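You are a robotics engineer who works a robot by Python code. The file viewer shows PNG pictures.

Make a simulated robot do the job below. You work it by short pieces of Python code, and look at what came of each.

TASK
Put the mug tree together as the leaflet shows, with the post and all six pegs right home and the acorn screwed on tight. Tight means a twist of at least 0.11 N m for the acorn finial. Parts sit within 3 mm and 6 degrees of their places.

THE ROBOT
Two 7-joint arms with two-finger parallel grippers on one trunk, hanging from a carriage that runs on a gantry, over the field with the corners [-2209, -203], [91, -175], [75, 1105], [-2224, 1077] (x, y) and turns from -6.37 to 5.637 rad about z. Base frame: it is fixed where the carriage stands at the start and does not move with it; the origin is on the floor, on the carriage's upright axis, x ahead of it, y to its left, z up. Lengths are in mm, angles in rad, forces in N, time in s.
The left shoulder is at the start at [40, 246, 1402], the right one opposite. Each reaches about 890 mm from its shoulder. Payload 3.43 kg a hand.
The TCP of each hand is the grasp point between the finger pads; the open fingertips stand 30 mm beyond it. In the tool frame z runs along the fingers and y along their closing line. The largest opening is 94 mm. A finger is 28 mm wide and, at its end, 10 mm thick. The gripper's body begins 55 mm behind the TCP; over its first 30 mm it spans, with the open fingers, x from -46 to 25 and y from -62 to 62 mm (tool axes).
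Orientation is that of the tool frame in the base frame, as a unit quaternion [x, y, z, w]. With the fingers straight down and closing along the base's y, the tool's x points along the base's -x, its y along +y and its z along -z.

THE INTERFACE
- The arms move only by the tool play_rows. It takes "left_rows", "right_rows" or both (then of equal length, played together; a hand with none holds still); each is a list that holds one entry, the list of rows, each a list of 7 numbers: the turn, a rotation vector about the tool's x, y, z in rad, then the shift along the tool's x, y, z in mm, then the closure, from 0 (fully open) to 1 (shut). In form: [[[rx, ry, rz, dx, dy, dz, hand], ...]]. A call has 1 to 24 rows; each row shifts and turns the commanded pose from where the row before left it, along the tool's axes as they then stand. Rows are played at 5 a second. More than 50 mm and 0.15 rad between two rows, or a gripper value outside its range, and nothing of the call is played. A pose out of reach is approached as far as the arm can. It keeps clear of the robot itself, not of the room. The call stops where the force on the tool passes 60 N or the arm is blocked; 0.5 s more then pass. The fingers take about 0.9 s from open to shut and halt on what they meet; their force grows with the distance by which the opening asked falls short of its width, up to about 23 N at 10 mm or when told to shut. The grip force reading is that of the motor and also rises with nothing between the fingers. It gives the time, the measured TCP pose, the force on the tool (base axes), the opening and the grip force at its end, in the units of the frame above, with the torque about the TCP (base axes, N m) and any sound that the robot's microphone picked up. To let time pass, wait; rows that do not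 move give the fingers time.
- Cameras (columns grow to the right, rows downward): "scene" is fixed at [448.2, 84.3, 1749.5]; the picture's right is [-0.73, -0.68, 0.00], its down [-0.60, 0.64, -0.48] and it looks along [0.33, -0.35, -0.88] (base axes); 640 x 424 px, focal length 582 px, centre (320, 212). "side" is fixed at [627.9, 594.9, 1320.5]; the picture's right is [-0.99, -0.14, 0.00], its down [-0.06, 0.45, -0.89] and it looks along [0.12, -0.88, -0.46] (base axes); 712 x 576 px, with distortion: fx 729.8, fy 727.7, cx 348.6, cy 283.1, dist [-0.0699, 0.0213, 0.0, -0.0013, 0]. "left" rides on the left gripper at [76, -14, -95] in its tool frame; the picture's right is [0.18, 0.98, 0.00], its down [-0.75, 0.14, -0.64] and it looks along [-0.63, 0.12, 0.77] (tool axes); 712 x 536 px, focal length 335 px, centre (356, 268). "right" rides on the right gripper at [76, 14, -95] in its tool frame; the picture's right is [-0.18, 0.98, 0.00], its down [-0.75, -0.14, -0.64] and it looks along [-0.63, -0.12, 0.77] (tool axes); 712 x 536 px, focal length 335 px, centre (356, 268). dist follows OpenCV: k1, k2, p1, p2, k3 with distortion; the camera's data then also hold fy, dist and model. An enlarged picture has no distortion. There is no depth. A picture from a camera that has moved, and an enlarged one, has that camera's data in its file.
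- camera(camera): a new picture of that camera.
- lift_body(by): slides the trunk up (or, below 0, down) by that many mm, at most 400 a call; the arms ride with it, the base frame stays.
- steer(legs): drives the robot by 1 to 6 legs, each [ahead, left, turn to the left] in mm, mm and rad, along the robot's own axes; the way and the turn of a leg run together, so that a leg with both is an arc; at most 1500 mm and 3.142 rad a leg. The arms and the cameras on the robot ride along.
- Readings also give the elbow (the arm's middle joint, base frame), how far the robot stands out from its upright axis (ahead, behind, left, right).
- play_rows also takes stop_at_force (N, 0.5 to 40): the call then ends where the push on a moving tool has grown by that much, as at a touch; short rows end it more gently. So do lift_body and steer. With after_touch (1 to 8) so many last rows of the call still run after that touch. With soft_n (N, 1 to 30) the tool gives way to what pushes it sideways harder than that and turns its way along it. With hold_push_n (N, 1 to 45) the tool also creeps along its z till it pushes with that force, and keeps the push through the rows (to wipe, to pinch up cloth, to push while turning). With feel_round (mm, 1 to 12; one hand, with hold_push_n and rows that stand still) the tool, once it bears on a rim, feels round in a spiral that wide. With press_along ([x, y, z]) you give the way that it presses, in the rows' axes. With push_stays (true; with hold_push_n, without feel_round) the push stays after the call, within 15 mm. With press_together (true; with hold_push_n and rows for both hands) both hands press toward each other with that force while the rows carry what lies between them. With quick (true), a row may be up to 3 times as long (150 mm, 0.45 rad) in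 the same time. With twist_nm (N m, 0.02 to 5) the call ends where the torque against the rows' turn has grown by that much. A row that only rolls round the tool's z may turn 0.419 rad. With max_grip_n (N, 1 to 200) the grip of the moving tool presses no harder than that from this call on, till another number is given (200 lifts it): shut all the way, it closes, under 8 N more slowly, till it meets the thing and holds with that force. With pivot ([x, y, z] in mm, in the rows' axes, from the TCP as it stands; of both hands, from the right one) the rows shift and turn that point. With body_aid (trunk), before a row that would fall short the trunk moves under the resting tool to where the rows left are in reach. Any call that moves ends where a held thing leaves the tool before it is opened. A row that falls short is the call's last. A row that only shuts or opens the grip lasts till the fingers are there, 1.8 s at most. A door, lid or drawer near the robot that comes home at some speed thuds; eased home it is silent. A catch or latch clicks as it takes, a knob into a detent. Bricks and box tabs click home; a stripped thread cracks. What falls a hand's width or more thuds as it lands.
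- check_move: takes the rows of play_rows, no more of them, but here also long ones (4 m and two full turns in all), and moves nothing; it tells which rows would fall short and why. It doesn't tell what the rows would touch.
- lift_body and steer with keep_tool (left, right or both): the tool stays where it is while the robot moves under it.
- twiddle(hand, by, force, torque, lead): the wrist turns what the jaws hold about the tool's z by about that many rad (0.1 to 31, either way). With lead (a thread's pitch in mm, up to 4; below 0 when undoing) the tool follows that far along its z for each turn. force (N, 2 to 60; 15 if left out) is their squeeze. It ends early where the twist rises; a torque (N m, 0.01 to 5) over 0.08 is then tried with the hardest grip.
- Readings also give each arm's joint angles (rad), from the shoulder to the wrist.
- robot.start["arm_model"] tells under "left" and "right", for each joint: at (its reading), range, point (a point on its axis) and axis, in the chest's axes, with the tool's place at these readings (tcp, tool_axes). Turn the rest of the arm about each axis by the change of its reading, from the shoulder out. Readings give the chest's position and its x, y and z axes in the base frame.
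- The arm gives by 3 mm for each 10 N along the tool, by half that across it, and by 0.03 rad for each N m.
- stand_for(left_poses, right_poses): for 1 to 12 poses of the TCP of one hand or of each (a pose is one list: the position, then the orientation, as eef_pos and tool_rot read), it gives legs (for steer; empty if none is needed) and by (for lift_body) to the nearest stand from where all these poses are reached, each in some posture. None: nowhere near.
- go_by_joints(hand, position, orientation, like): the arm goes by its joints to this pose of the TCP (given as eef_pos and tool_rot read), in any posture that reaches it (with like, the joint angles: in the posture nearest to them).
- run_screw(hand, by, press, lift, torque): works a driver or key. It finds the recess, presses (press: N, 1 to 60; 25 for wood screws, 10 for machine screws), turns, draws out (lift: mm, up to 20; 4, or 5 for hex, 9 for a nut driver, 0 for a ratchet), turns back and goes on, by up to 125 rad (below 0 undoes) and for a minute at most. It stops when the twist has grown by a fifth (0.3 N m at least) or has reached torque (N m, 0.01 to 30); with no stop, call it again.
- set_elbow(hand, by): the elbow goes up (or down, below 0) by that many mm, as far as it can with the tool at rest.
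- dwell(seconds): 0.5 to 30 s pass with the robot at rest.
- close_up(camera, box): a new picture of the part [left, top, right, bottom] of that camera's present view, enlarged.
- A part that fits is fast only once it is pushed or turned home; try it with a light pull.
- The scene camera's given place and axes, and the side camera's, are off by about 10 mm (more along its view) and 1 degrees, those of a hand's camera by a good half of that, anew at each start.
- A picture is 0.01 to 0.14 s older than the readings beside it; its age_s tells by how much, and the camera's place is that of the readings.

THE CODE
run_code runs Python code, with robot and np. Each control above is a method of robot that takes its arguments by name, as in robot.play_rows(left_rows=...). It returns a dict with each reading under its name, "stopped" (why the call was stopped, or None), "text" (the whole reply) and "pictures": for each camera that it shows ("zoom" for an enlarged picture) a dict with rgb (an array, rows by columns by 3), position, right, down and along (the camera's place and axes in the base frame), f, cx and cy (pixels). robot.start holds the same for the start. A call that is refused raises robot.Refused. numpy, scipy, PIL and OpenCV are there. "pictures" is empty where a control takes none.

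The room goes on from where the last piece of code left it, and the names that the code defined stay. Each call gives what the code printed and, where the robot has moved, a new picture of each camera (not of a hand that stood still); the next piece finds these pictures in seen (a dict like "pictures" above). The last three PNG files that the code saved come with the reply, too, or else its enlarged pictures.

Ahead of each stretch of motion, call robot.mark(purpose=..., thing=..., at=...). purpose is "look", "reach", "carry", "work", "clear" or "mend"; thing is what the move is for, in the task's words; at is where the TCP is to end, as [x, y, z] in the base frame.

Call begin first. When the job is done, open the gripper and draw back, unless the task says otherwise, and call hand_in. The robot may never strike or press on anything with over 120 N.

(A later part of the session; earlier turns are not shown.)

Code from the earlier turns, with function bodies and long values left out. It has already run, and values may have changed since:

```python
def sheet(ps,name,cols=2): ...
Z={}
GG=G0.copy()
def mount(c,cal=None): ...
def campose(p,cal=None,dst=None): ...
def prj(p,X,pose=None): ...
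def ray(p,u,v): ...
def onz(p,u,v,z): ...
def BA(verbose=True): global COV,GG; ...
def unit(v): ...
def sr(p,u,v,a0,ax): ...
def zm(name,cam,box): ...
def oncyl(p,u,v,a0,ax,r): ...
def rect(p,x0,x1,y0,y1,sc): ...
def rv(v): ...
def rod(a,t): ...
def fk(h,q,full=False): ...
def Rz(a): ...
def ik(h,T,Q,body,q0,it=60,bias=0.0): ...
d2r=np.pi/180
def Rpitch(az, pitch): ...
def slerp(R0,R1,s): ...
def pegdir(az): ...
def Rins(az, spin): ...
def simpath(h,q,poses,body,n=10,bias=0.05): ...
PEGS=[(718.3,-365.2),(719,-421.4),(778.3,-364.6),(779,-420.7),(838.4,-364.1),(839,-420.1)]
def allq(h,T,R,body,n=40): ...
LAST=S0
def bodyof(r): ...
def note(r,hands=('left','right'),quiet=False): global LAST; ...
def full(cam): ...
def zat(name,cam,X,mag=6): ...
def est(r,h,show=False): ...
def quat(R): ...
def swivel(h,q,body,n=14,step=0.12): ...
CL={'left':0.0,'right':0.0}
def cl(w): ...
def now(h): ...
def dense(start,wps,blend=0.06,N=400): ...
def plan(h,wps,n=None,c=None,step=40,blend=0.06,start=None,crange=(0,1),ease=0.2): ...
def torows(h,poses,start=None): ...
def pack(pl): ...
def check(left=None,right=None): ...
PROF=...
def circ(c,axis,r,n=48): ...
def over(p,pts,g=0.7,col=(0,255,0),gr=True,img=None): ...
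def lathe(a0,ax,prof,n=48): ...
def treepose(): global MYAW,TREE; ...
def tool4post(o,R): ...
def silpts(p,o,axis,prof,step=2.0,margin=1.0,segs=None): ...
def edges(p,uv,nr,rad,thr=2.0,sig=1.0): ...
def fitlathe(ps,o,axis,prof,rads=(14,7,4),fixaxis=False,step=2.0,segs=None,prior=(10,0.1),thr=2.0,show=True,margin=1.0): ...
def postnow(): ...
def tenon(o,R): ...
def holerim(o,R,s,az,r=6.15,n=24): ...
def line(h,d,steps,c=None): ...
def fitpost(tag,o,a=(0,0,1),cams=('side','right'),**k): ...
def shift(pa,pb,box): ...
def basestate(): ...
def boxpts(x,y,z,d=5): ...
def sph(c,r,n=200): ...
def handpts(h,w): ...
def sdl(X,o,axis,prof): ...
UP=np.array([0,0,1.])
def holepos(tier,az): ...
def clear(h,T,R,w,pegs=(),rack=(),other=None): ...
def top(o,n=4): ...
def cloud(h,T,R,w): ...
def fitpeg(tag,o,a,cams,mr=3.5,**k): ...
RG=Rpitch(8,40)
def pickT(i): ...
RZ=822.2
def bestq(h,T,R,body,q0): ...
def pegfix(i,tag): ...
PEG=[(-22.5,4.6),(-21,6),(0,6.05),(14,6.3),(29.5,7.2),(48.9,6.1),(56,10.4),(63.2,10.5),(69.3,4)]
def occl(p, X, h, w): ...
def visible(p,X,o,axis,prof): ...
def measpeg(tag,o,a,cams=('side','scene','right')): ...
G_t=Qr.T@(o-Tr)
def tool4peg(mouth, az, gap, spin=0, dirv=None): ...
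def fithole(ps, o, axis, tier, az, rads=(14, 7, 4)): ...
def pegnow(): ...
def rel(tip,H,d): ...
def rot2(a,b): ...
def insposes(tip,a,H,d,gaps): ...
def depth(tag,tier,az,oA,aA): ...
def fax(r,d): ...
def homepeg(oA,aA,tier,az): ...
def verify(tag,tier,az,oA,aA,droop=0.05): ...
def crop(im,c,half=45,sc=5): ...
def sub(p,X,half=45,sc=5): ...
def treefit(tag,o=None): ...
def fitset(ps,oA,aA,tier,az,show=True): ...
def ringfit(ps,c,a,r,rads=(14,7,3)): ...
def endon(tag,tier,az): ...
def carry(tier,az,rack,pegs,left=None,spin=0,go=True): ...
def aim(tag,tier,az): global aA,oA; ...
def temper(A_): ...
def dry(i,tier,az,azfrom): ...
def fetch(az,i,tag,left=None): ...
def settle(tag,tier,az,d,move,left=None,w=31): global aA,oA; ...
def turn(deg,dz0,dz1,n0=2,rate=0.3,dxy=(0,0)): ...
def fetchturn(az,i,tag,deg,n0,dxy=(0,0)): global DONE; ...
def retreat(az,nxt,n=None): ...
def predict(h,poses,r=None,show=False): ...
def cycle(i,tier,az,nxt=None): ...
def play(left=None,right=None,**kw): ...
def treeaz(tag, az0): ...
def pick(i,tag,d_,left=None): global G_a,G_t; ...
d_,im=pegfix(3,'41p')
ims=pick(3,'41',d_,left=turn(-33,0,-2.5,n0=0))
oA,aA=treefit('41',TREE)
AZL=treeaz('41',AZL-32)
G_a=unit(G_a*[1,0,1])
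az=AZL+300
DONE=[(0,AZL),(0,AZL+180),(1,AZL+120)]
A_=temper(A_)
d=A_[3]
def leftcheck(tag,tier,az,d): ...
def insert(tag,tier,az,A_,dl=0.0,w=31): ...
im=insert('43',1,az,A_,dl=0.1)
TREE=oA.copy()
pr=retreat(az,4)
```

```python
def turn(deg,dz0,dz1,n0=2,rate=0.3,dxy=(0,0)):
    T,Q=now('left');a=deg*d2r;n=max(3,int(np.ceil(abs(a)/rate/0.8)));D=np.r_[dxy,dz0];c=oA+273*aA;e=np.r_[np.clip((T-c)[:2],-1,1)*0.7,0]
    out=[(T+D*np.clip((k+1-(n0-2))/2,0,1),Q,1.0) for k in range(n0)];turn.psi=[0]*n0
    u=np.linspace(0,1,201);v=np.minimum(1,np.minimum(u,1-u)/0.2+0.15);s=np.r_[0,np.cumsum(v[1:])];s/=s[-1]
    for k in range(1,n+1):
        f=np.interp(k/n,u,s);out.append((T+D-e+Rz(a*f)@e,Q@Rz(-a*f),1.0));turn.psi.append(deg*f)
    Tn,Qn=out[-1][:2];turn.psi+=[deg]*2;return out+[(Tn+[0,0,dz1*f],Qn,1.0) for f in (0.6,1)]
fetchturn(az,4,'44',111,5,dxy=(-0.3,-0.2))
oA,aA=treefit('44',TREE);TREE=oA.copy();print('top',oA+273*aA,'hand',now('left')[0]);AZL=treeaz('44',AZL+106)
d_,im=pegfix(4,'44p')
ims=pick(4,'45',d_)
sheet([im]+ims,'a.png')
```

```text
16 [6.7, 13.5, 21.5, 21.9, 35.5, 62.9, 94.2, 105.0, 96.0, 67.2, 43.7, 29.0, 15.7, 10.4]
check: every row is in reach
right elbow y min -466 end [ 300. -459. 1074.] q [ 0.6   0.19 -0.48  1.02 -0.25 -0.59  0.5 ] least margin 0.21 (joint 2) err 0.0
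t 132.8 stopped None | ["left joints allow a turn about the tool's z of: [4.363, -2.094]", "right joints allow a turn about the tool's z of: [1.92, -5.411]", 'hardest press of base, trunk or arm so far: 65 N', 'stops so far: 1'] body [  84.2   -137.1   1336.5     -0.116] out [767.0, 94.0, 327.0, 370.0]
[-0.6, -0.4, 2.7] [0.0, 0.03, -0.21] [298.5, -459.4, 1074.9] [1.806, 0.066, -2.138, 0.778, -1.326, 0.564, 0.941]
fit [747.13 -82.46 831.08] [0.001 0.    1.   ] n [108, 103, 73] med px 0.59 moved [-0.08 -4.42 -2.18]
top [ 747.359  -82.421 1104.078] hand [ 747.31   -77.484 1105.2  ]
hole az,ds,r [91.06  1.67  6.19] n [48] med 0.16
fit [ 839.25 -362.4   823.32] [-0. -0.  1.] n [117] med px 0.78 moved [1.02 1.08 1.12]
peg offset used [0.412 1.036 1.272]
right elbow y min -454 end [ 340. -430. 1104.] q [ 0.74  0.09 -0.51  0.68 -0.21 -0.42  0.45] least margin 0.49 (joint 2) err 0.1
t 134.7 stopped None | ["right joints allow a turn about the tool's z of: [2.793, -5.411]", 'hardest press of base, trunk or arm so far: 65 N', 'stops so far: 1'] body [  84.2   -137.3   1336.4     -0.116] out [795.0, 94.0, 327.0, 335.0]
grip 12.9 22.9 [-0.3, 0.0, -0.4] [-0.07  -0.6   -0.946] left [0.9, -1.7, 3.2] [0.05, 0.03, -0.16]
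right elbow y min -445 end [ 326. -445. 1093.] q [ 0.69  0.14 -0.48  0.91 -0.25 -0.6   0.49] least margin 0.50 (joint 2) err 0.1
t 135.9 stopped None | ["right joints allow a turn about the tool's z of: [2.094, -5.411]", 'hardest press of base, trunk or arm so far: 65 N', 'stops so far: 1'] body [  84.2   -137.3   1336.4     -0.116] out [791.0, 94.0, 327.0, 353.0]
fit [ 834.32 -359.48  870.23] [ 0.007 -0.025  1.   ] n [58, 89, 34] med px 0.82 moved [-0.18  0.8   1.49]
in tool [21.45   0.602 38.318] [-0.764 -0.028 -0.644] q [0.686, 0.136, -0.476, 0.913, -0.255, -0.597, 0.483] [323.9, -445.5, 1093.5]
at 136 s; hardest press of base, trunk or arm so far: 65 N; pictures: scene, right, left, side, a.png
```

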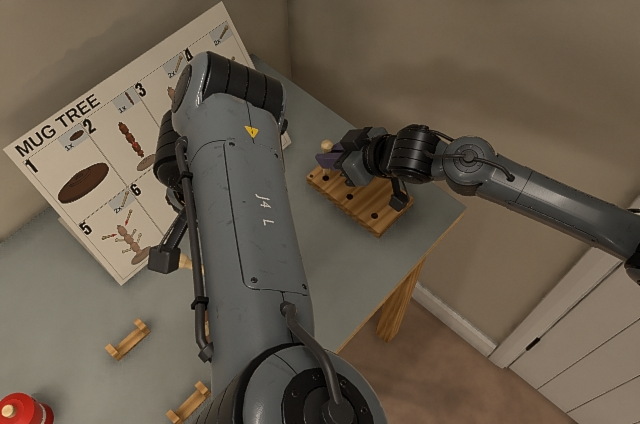

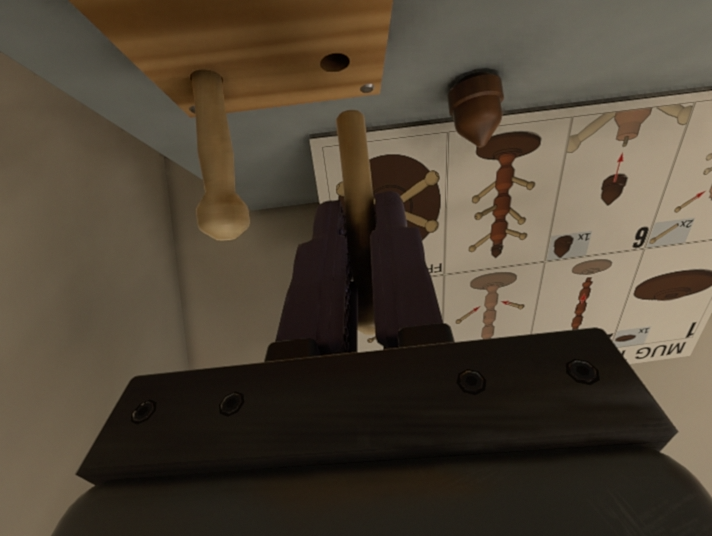

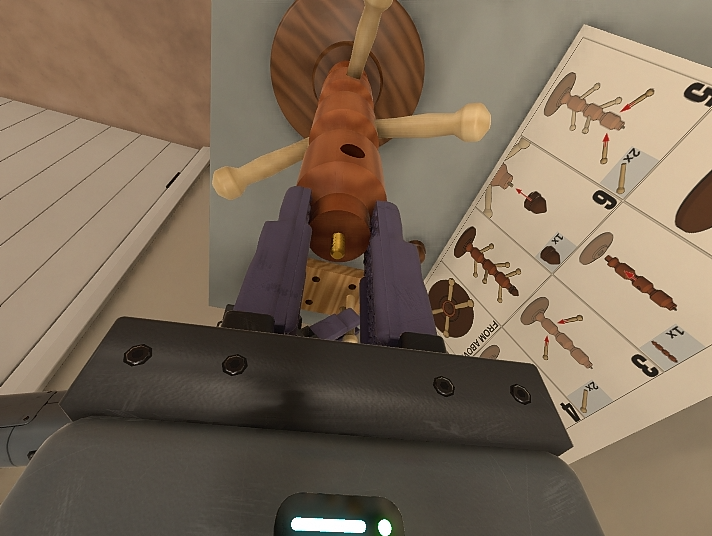

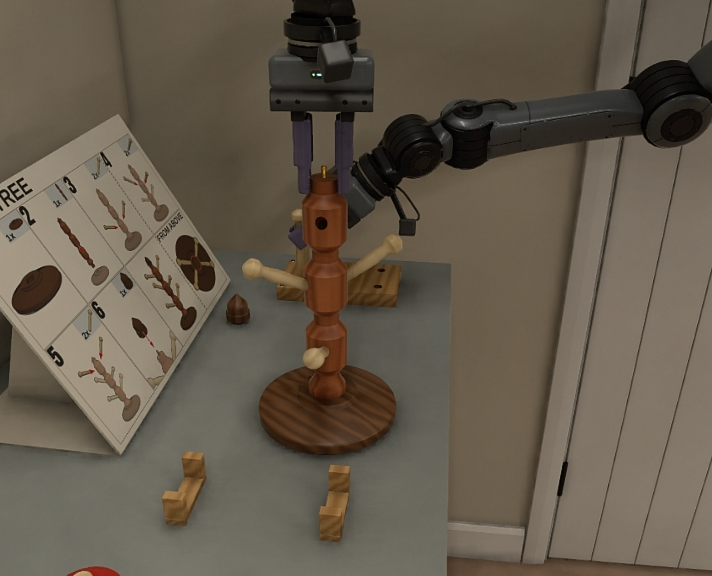

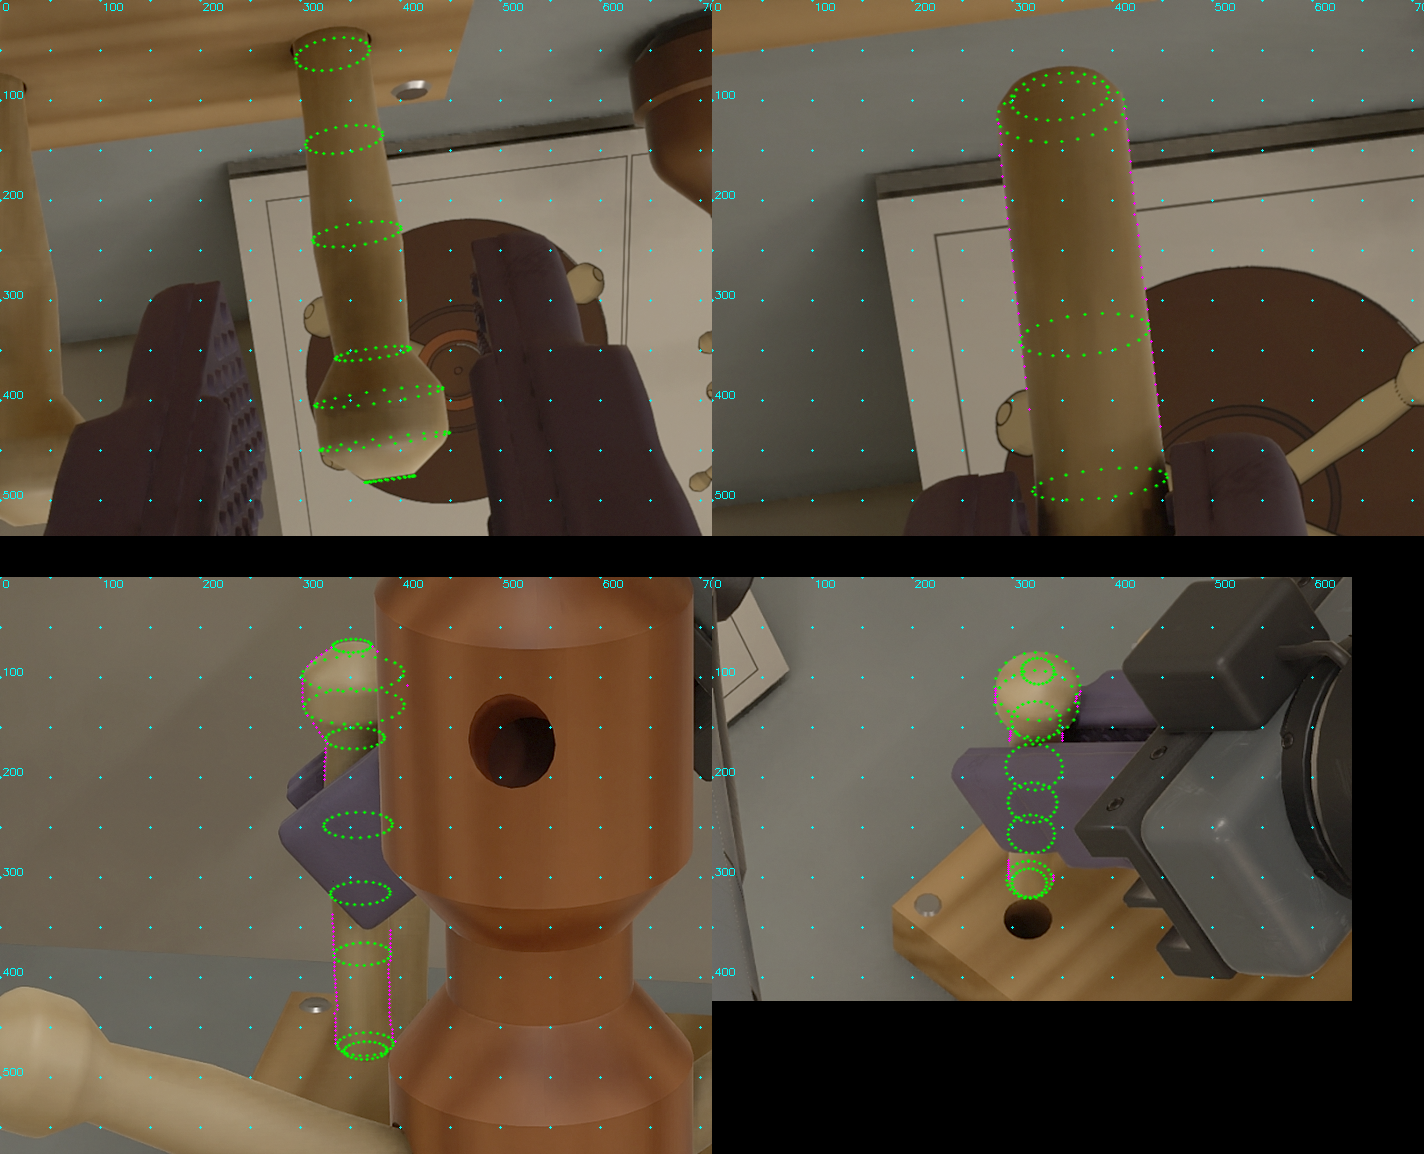

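```python
G_t[1]=0.6
def treefit(tag,o=None):
    o=np.r_[(TREE if o is None else o)[:2],833.1]
    ps=[zat('s%s_a'%tag,'side',o+[0,0,50],4),zat('s%s_b'%tag,'side',o+[0,0,190],4),zat('l%s_w'%tag,'left',o+[0,0,200],1.8)]
    return fitlathe(ps,o,UP,PROF,rads=(16,10,6,4),prior=(np.array([10,10,0.002]),0.1))
oA,aA=treefit('45',[747.2,-78,833]);TREE=oA.copy();print('top',oA+273*aA,'hand',now('left')[0]);AZL=treeaz('45',AZL)
print(fithole([zat('s45_h','side',holepos(2,AZL),8)],oA,aA,2,AZL,rads=(20,10,4))[0])
az=AZL+180;DONE=[(0,AZL),(0,AZL+180),(1,AZL+120),(1,AZL+300)]
oth=cloud('left',*now('left'),27.5)
for gap,w in [(-20,13),(-22,13),(-22,26),(-23,26),(-23,31)]:
    T,R=tool4peg(holepos(2,az),az,gap);print(gap,w,top(clear('right',T,R,w,pegs=DONE,other=oth),3))
carry(2,az,[5],DONE)
A_,im=aim('46',2,az)
A_=temper(A_);d=A_[3];print('used',rel(A_[0],A_[2],d))
sheet(im,'a.png')
```

```text
fit [746.53 -78.97 833.1 ] [ 0.001 -0.     1.   ] n [108, 104, 111] med px 0.68 moved [-0.67 -0.97  0.  ]
top [ 746.652  -78.991 1106.1  ] hand [ 746.691  -77.896 1105.6  ]
hole az,ds,r [90.93  0.4   6.18] n [48] med 0.13
hole az,ds,r [91.17  0.23  6.2 ] n [48] med 0.12
[91.174  0.231  6.199]
-20 13 [('finger-post', 5.7), ('finger-other', 16.7), ('body-other', 48.8)]
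-22 13 [('finger-post', 3.7), ('finger-other', 15.7), ('body-other', 48.0)]
-22 26 [('finger-post', 3.7), ('finger-other', 11.5), ('body-other', 48.0)]
-23 26 [('finger-post', 2.7), ('finger-other', 10.9), ('body-other', 47.6)]
-23 31 [('finger-post', 2.9), ('finger-other', 9.8), ('body-other', 47.6)]
12 ('finger-post', 35.7) peg-peg 61
check: every row is in reach
right elbow y min -445 end [ 256. -304. 1048.] q [ 0.38 -0.3  -0.03  1.52 -0.66 -0.79  1.13] least margin 0.10 (joint 2) err 0.0
t 138.7 stopped None | ["right joints allow a turn about the tool's z of: [0.0, -6.109]", 'hardest press of base, trunk or arm so far: 65 N', 'stops so far: 1'] body [  84.2   -137.3   1336.4     -0.116] out [705.0, 94.0, 327.0, 313.0]
off [ 1.386 -0.029  0.724] [0.414, -0.192, -0.138, 1.517, -0.653, -0.728, 1.269] [261.3, -337.1, 1045.0]
fit [746.54 -78.89 833.1 ] [ 0.001 -0.001  1.   ] n [109, 102, 114] med px 0.56 moved [0.01 0.08 0.  ]
fit [748.46 -77.79 832.16] [ 0.001 -0.001  1.   ] n [125, 61] med px 0.59 moved [ 1.93  1.1  -0.94]
hole az,ds,r [270.97   0.65   6.23] n [48] med 0.22
fit [ 749.06 -129.44 1064.77] [ 0.019 -0.864  0.503] n [54] med px 0.25 moved [ 0.4   0.68 -0.51]
gap,lat,up [10.53 -0.57  0.14] angle [0. 0.]
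used [10.71 -0.93  0.17]
at 139 s; hardest press of base, trunk or arm so far: 65 N; pictures: scene, right, side, a.png
```

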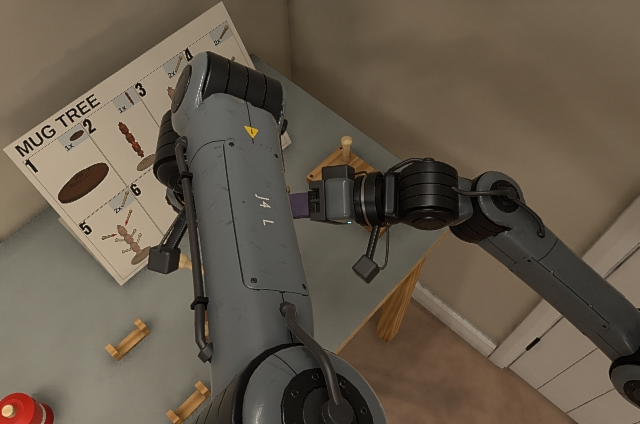

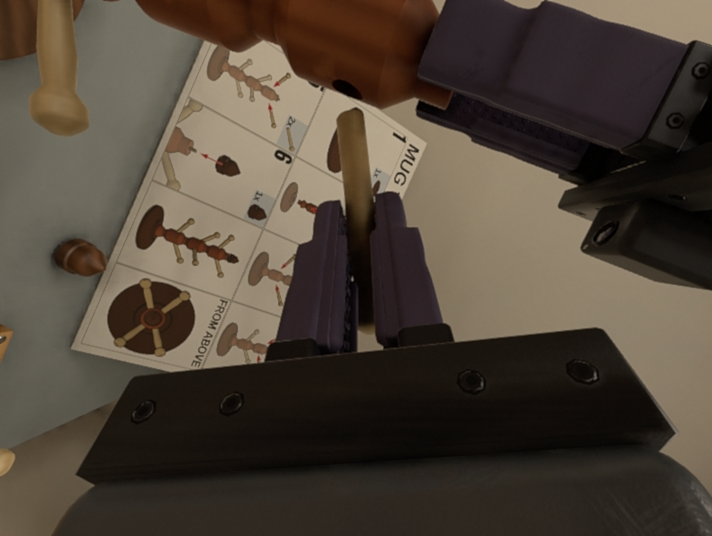

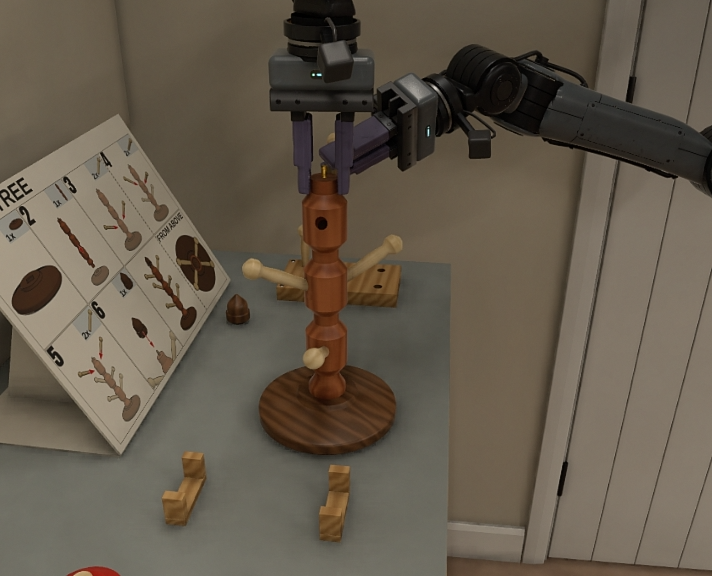

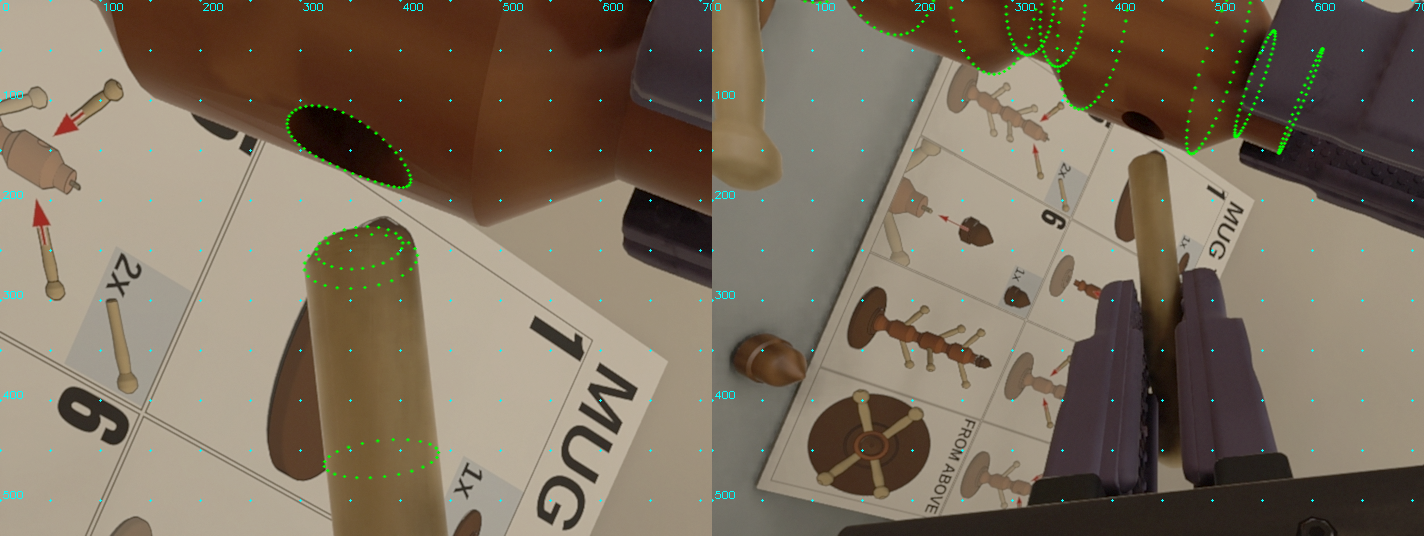

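```python
o,a=pegnow();p=zat('s46_p','side',o+40*a,7);T,Q=now('right');w=LAST['right_grip_width']
scr=np.array([T+Q@[GG[0],sy*GG[j],GG[3]] for sy in(1,-1) for j in(1,2)])
p2=zat('s46_b','side',scr.mean(0),7)
sheet([over(p,lathe(o,a,PEG[4:],24)+lathe(oA,aA,PROF[-4:])),over(p2,[scr])],'a.png');print(prj(p2,scr))
```

```text
[[358.163 110.574]
 [356.507 192.026]
 [351.279 449.153]
 [352.734 377.586]]
at 139 s; hardest press of base, trunk or arm so far: 65 N; pictures: a.png
```

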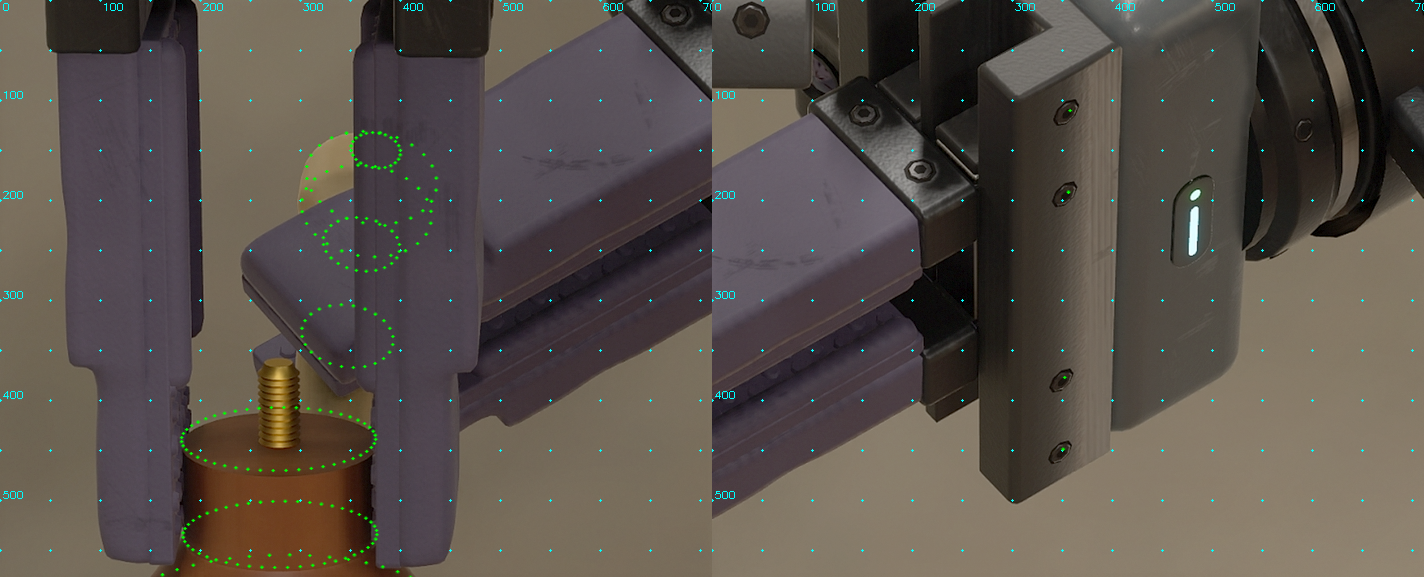

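```python
def setlat(A_,want):
    tip,a2,HR,d=A_;v=unit(HR-campose(full('right'))[0]);lat=unit(np.cross(UP,d));k=((tip-HR)@lat-want)/(v@lat);print('used',rel(tip,HR+k*v,d));return tip,a2,HR+k*v,d
A_=setlat(A_,1.2)
def insert(tag,tier,az,A_,w=31,back=5.5):
    tip,a2,HR,d=A_
    pr=insposes(tip,a2,HR,d,[7,4,1,-3,-7,-11,-15,-18,-21,-24,-26.5,-26.5,-26.5])
    assert 'every row' in check(None,pr)['text']
    robot.mark(purpose='work',thing='peg',at=pr[8][0].tolist())
    r=play(right=pr,stop_at_force=14,quiet=True);dep=depth(tag,tier,az,oA,aA);F=fax(r,d);print('press',F,r['right_ft_force'],r['left_ft_force'],dep)
    assert dep[0]<-18.5
    return settle(tag,tier,az,d,back if r['stopped'] is None else -1.5,w=w)
im=insert('47',2,az,A_,w=29,back=4.8)
DONE.append((2,az));TREE=oA.copy();print('top',oA+273*aA,'hand',now('left')[0],LAST['left_moment'])
sheet([im],'a.png',cols=1)
pr=retreat(az,5);predict('right',pr)
```

```text
used [ 9.52  1.2  -0.01]
check: every row is in reach
right elbow y min -336 end [ 256. -326. 1043.] q [ 0.39 -0.22 -0.21  1.48 -0.54 -0.69  1.2 ] least margin 0.19 (joint 2) err 0.0
t 141.4 stopped None | ["right joints allow a turn about the tool's z of: [0.0, -6.283]", 'hardest press of base, trunk or arm so far: 65 N', 'stops so far: 1'] body [  84.3   -137.9   1337.1     -0.116] out [706.0, 94.0, 326.0, 313.0]
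press 9.81 [0.5, -7.7, 5.7] [-2.0, 3.7, 4.0] [-18.51  -1.06   0.55]
right elbow y min -341 end [ 255. -341. 1040.] q [ 0.39 -0.17 -0.23  1.49 -0.55 -0.63  1.28] least margin 0.23 (joint 2) err 0.0
t 142.9 stopped None | ["right joints allow a turn about the tool's z of: [0.0, -6.109]", 'hardest press of base, trunk or arm so far: 65 N', 'stops so far: 1'] body [  84.    -137.5   1337.      -0.116] out [706.0, 94.0, 325.0, 313.0]
28.8 [0.0, -0.3, -0.3] [0.4, -0.6, 2.2]
fit [746.57 -78.95 833.1 ] [0.002 0.002 1.   ] n [109, 101, 110] med px 0.68 moved [ 0.03 -0.06  0.  ]
peg vs home: out 2.01 mm, up at mouth -0.40 mm, angle -3.43 deg n 175 med 0.69
top [ 747.061  -78.4   1106.099] hand [ 746.833  -77.12  1105.648] [0.16, 0.07, -0.07]
right elbow y min -502 end [ 301. -492. 1087.] q [ 0.63  0.28 -0.5   0.98 -0.34 -0.51  0.58] least margin 0.23 (joint 2) err 0.1
at 143 s; hardest press of base, trunk or arm so far: 65 N; pictures: scene, right, side, a.png
```

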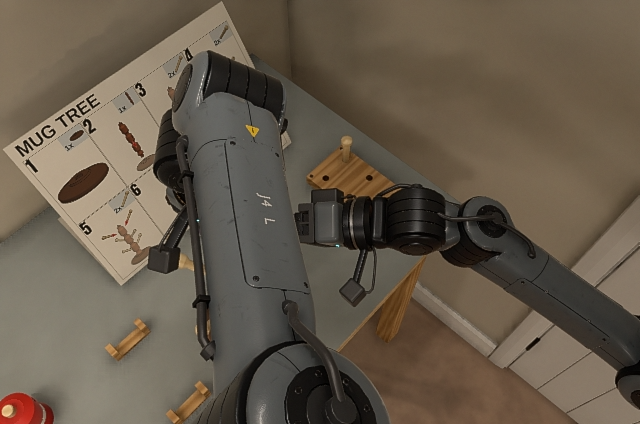

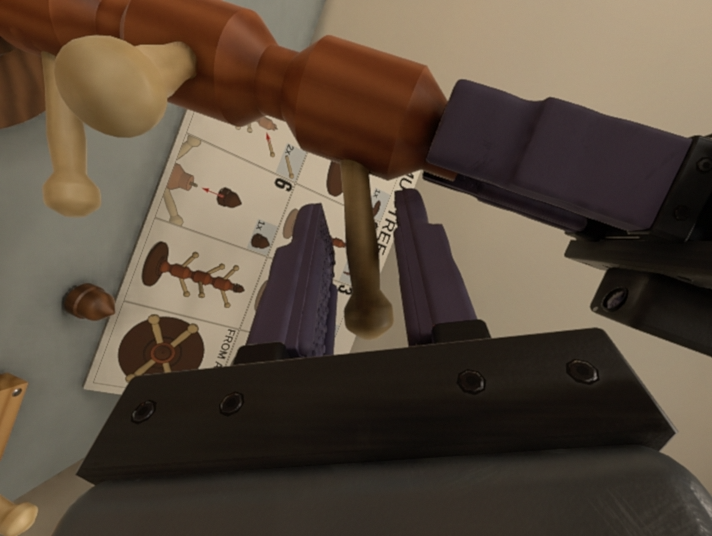

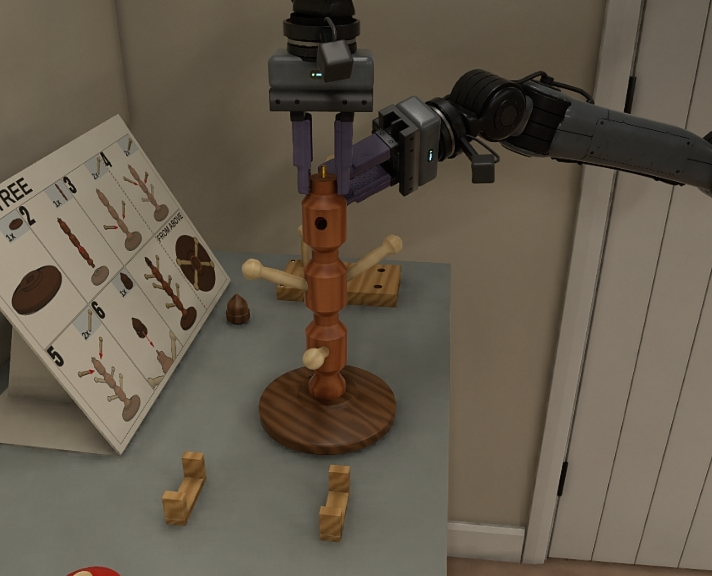

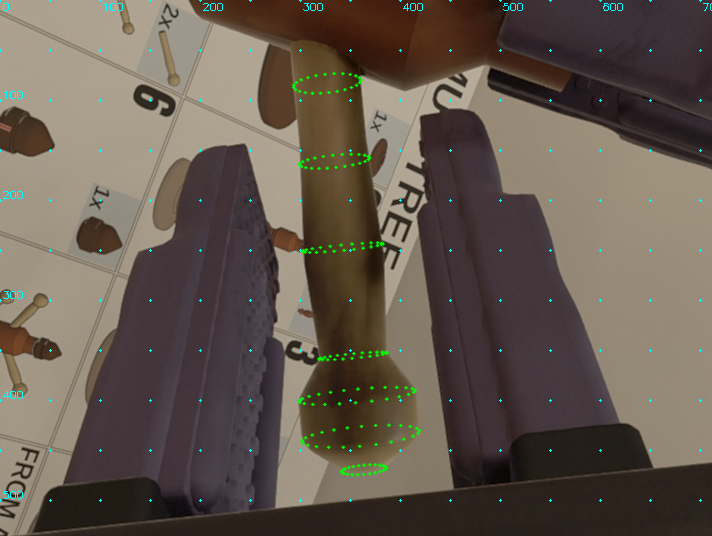

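```python
RG=Rpitch(-8,40)
pr=retreat(az,5);predict('right',pr+cycle(5,2,280))
fetchturn(az,5,'48',-174,7,dxy=(-0.4,-0.5))
oA,aA=treefit('48',TREE);TREE=oA.copy();print('top',oA+273*aA,'hand',now('left')[0]);AZL=treeaz('48',AZL-170+360)
d_,im=pegfix(5,'48p')
ims=pick(5,'49',d_)
sheet([im]+ims,'a.png')
```

```text
right elbow y min -488 end [ 287. -328. 1062.] q [ 0.49 -0.23 -0.06  1.33 -0.81 -0.67  1.21] least margin 0.17 (joint 2) err 0.1
22 [8.1, 14.8, 21.4, 18.5, 32.5, 56.7, 79.1, 93.0, 122.7, 107.6, 79.0, 52.2, 31.0, 15.8, 10.4]
check: every row is in reach
right elbow y min -488 end [ 304. -477. 1084.] q [ 0.64  0.25 -0.67  1.02 -0.04 -0.69  0.74] least margin 0.23 (joint 2) err 0.1
t 147.4 stopped None | ["left joints allow a turn about the tool's z of: [1.222, -5.236]", "right joints allow a turn about the tool's z of: [2.269, -5.585]", 'hardest press of base, trunk or arm so far: 65 N', 'stops so far: 1'] body [  84.9   -138.    1336.4     -0.116] out [770.0, 94.0, 321.0, 393.0]
[-1.9, -1.0, 6.2] [0.01, 0.13, 0.31] [303.9, -474.4, 1084.9] [1.883, 0.04, -2.339, 0.876, -1.147, 0.717, -1.93]
fit [746.44 -79.6  833.1 ] [0.    0.003 1.   ] n [118, 107, 106] med px 0.81 moved [-0.13 -0.65  0.  ]
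top [ 746.557  -78.864 1106.099] hand [ 747.213  -80.324 1105.031]
hole az,ds,r [284.76  -0.98   6.22] n [48] med 0.14
fit [ 841.34 -418.72  822.84] [-0.  0.  1.] n [119] med px 0.52 moved [2.31 0.78 0.64]
peg offset used [0.88  1.076 1.009]
right elbow y min -473 end [ 341. -445. 1108.] q [ 0.76  0.14 -0.69  0.69 -0.03 -0.52  0.73] least margin 0.55 (joint 2) err 0.0
t 149.3 stopped None | ["right joints allow a turn about the tool's z of: [3.665, -5.585]", 'hardest press of base, trunk or arm so far: 65 N', 'stops so far: 1'] body [  84.9   -138.    1336.3     -0.116] out [800.0, 94.0, 321.0, 352.0]
grip 13.0 22.8 [0.6, 0.5, -0.8] [ 0.127 -1.203 -2.372] left [-2.0, -0.2, 7.1] [0.0, 0.14, 0.23]
right elbow y min -466 end [ 328. -466. 1100.] q [ 0.72  0.21 -0.65  0.92 -0.07 -0.68  0.73] least margin 0.56 (joint 2) err 0.1
t 150.5 stopped None | ["right joints allow a turn about the tool's z of: [2.443, -5.585]", 'hardest press of base, trunk or arm so far: 65 N', 'stops so far: 1'] body [  84.9   -138.    1336.3     -0.116] out [797.0, 94.0, 321.0, 375.0]
fit [ 835.51 -413.15  870.78] [-0.002  0.004  1.   ] n [60, 68, 25] med px 0.60 moved [-1.16  0.24  0.41]
in tool [22.471  0.392 36.73 ] [-0.767  0.001 -0.642] q [0.721, 0.201, -0.648, 0.911, -0.063, -0.677, 0.724] [327.8, -462.2, 1099.9]
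at 151 s; hardest press of base, trunk or arm so far: 65 N; pictures: scene, right, left, side, a.png
```

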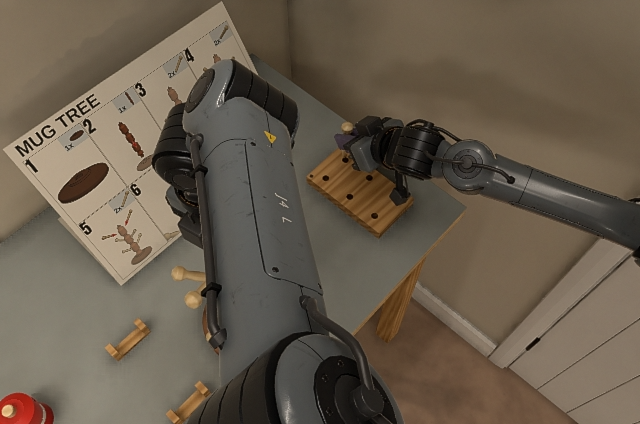

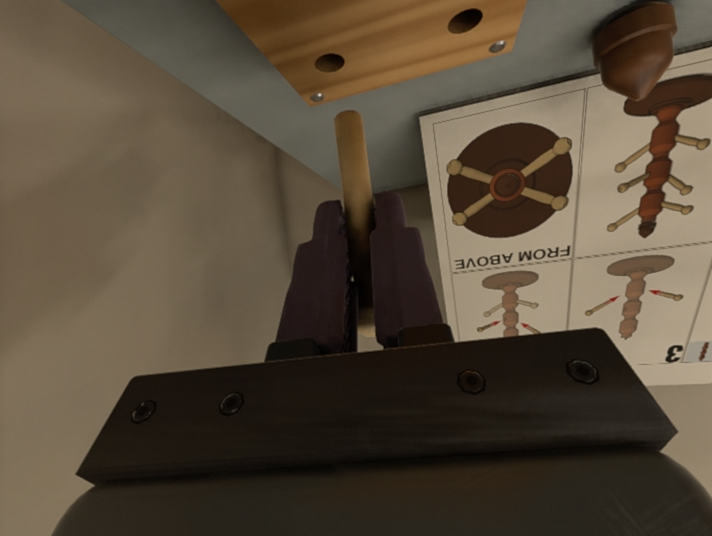

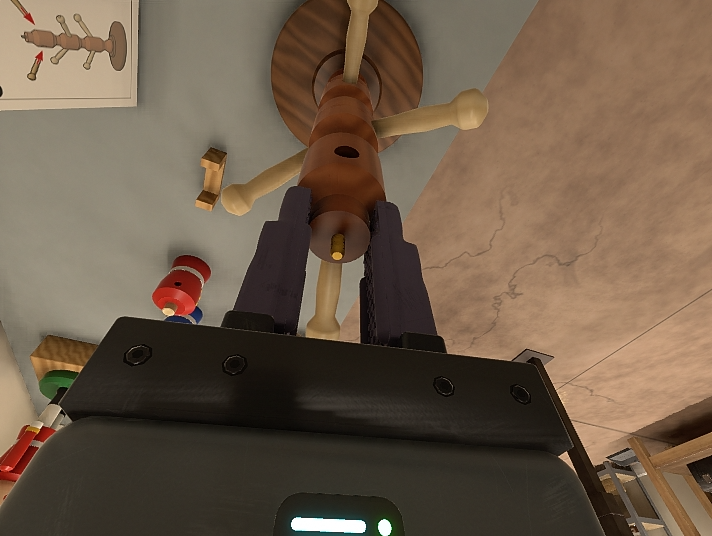

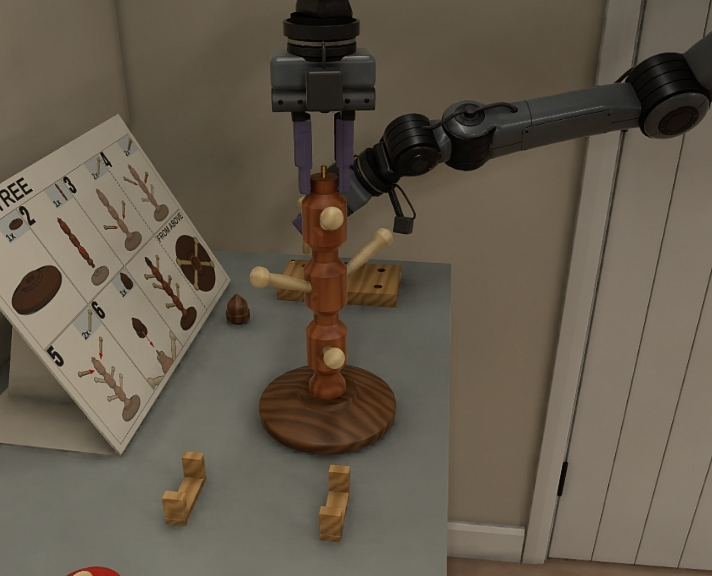

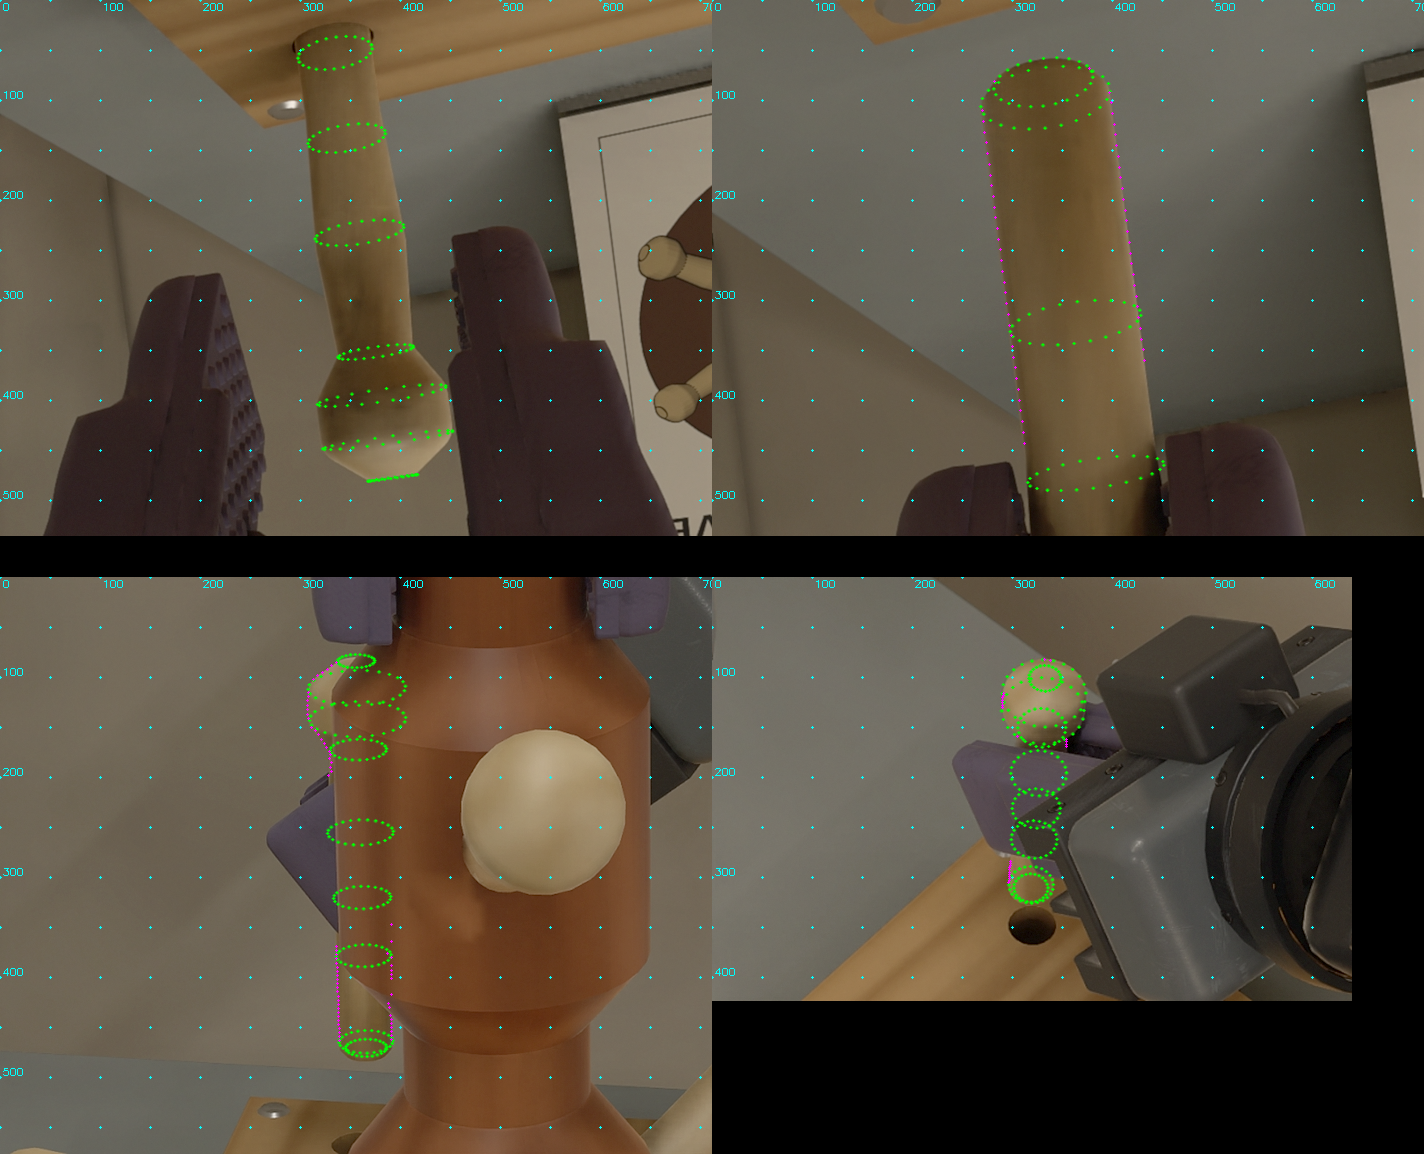

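```python
import inspect
print(now('right'),now('left'),CL,AZL,TREE,oA)
print(LAST['text'])
```

```text
(array([ 821.755, -411.535,  911.551]), array([[-0.634,  0.138,  0.761],
       [ 0.086,  0.99 , -0.107],
       [-0.768, -0.002, -0.64 ]])) (array([ 747.352,  -80.51 , 1105.017]), array([[ 0.218, -0.976,  0.001],
       [-0.976, -0.218, -0.011],
       [ 0.01 ,  0.001, -1.   ]])) {'left': 1.0, 'right': 1.0} 284.7553361036825 [746.441 -79.602 833.1  ] [746.441 -79.602 833.1  ]
time_s: 150.5
left_eef_pos: [747.5, -81.1, 1105.3]
left_tool_rot: [0.781, -0.625, 0.004, 0.005]
left_ft_force: [-0.9, -0.6, 5.7]
left_moment: [0.02, 0.12, 0.24]
left_grip_width: 27.4
left_finger_force: 22.7
left_joint angles: [1.883, 0.04, -2.339, 0.876, -1.145, 0.717, -1.932]
left_elbow: [478.4, 54.9, 1420.8]
right_eef_pos: [821.0, -411.4, 912.6]
right_tool_rot: [0.062, 0.903, -0.031, 0.424]
right_ft_force: [-0.7, 0.9, 0.1]
right_moment: [0.01, 0.04, 0.03]
right_grip_width: 13.0
right_finger_force: 22.6
right_joint angles: [0.721, 0.201, -0.648, 0.911, -0.063, -0.677, 0.724]
right_elbow: [327.8, -462.2, 1099.9]
right joints allow a turn about the tool's z of: [2.443, -5.585]
trunk travel left (down, up): [-570.0, 211.0]
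robot x, y, heading: [84.0, -135.3, -0.119]
stands out: [797.0, 94.0, 321.0, 375.0]
chest position: [84.9, -138.0, 1336.3]
chest axes: [[0.9933, -0.1158, 0.0003], [0.1158, 0.9933, 0.0], [-0.0003, 0.0, 1.0]]
hardest press of base, trunk or arm so far: 65 N
stops so far: 1
at 151 s; hardest press of base, trunk or arm so far: 65 N; pictures: none, as the robot has not moved
```

```python
az=AZL;DONE=[(0,AZL),(0,AZL+180),(1,AZL+120),(1,AZL+300),(2,AZL+180)]
print(aA)
carry(2,az,[],DONE)
A_,im=aim('50',2,az);A_=temper(A_);print('tempered',rel(A_[0],A_[2],A_[3]))
oA2,aA2=treefit('50',oA)
im.append(leftcheck('50',2,az,A_[3]))
o,a=pegnow();print('robot pose',rel(o-22.5*a,holepos(2,az),pegdir(az)))
sheet(im,'a.png')
```

```text
[0.    0.003 1.   ]
13 ('finger-post', 35.4) peg-peg 25
check: every row is in reach
right elbow y min -466 end [ 318. -350. 1081.] q [ 0.61 -0.19  0.03  1.22 -1.   -0.62  1.29] least margin 0.21 (joint 2) err 0.1
t 153.5 stopped None | ["right joints allow a turn about the tool's z of: [0.524, -6.109]", 'hardest press of base, trunk or arm so far: 65 N', 'stops so far: 1'] body [  84.9   -138.    1336.8     -0.116] out [715.0, 94.0, 321.0, 313.0]
off [ 1.695 -0.179  0.692] [0.618, -0.182, 0.028, 1.21, -1.005, -0.613, 1.293] [316.8, -349.8, 1083.9]
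fit [746.33 -79.73 833.1 ] [0.002 0.004 1.   ] n [118, 106, 92] med px 0.60 moved [-0.11 -0.13  0.  ]
fit [747.03 -79.54 833.07] [0.002 0.004 1.   ] n [136, 56] med px 0.53 moved [ 0.7   0.19 -0.03]
hole az,ds,r [286.23   0.21   6.26] n [48] med 0.62
fit [ 764.52 -126.04 1064.27] [ 0.225 -0.836  0.5  ] n [56] med px 0.64 moved [ 3.46  2.63 -1.06]
gap,lat,up [ 8.78  3.65 -0.01] angle [ 0. -0.]
tempered [9.84 1.45 0.17]
fit [746.34 -79.73 833.1 ] [0.002 0.004 1.   ] n [116, 106, 92] med px 0.59 moved [ 0. -0.  0.]
hole az,ds,r [284.55  -0.47   6.2 ] n [48] med 0.10
left cam [10.96  1.32  0.91]
robot pose [10.37  1.54  0.6 ]
at 154 s; hardest press of base, trunk or arm so far: 65 N; pictures: scene, right, side, a.png
```

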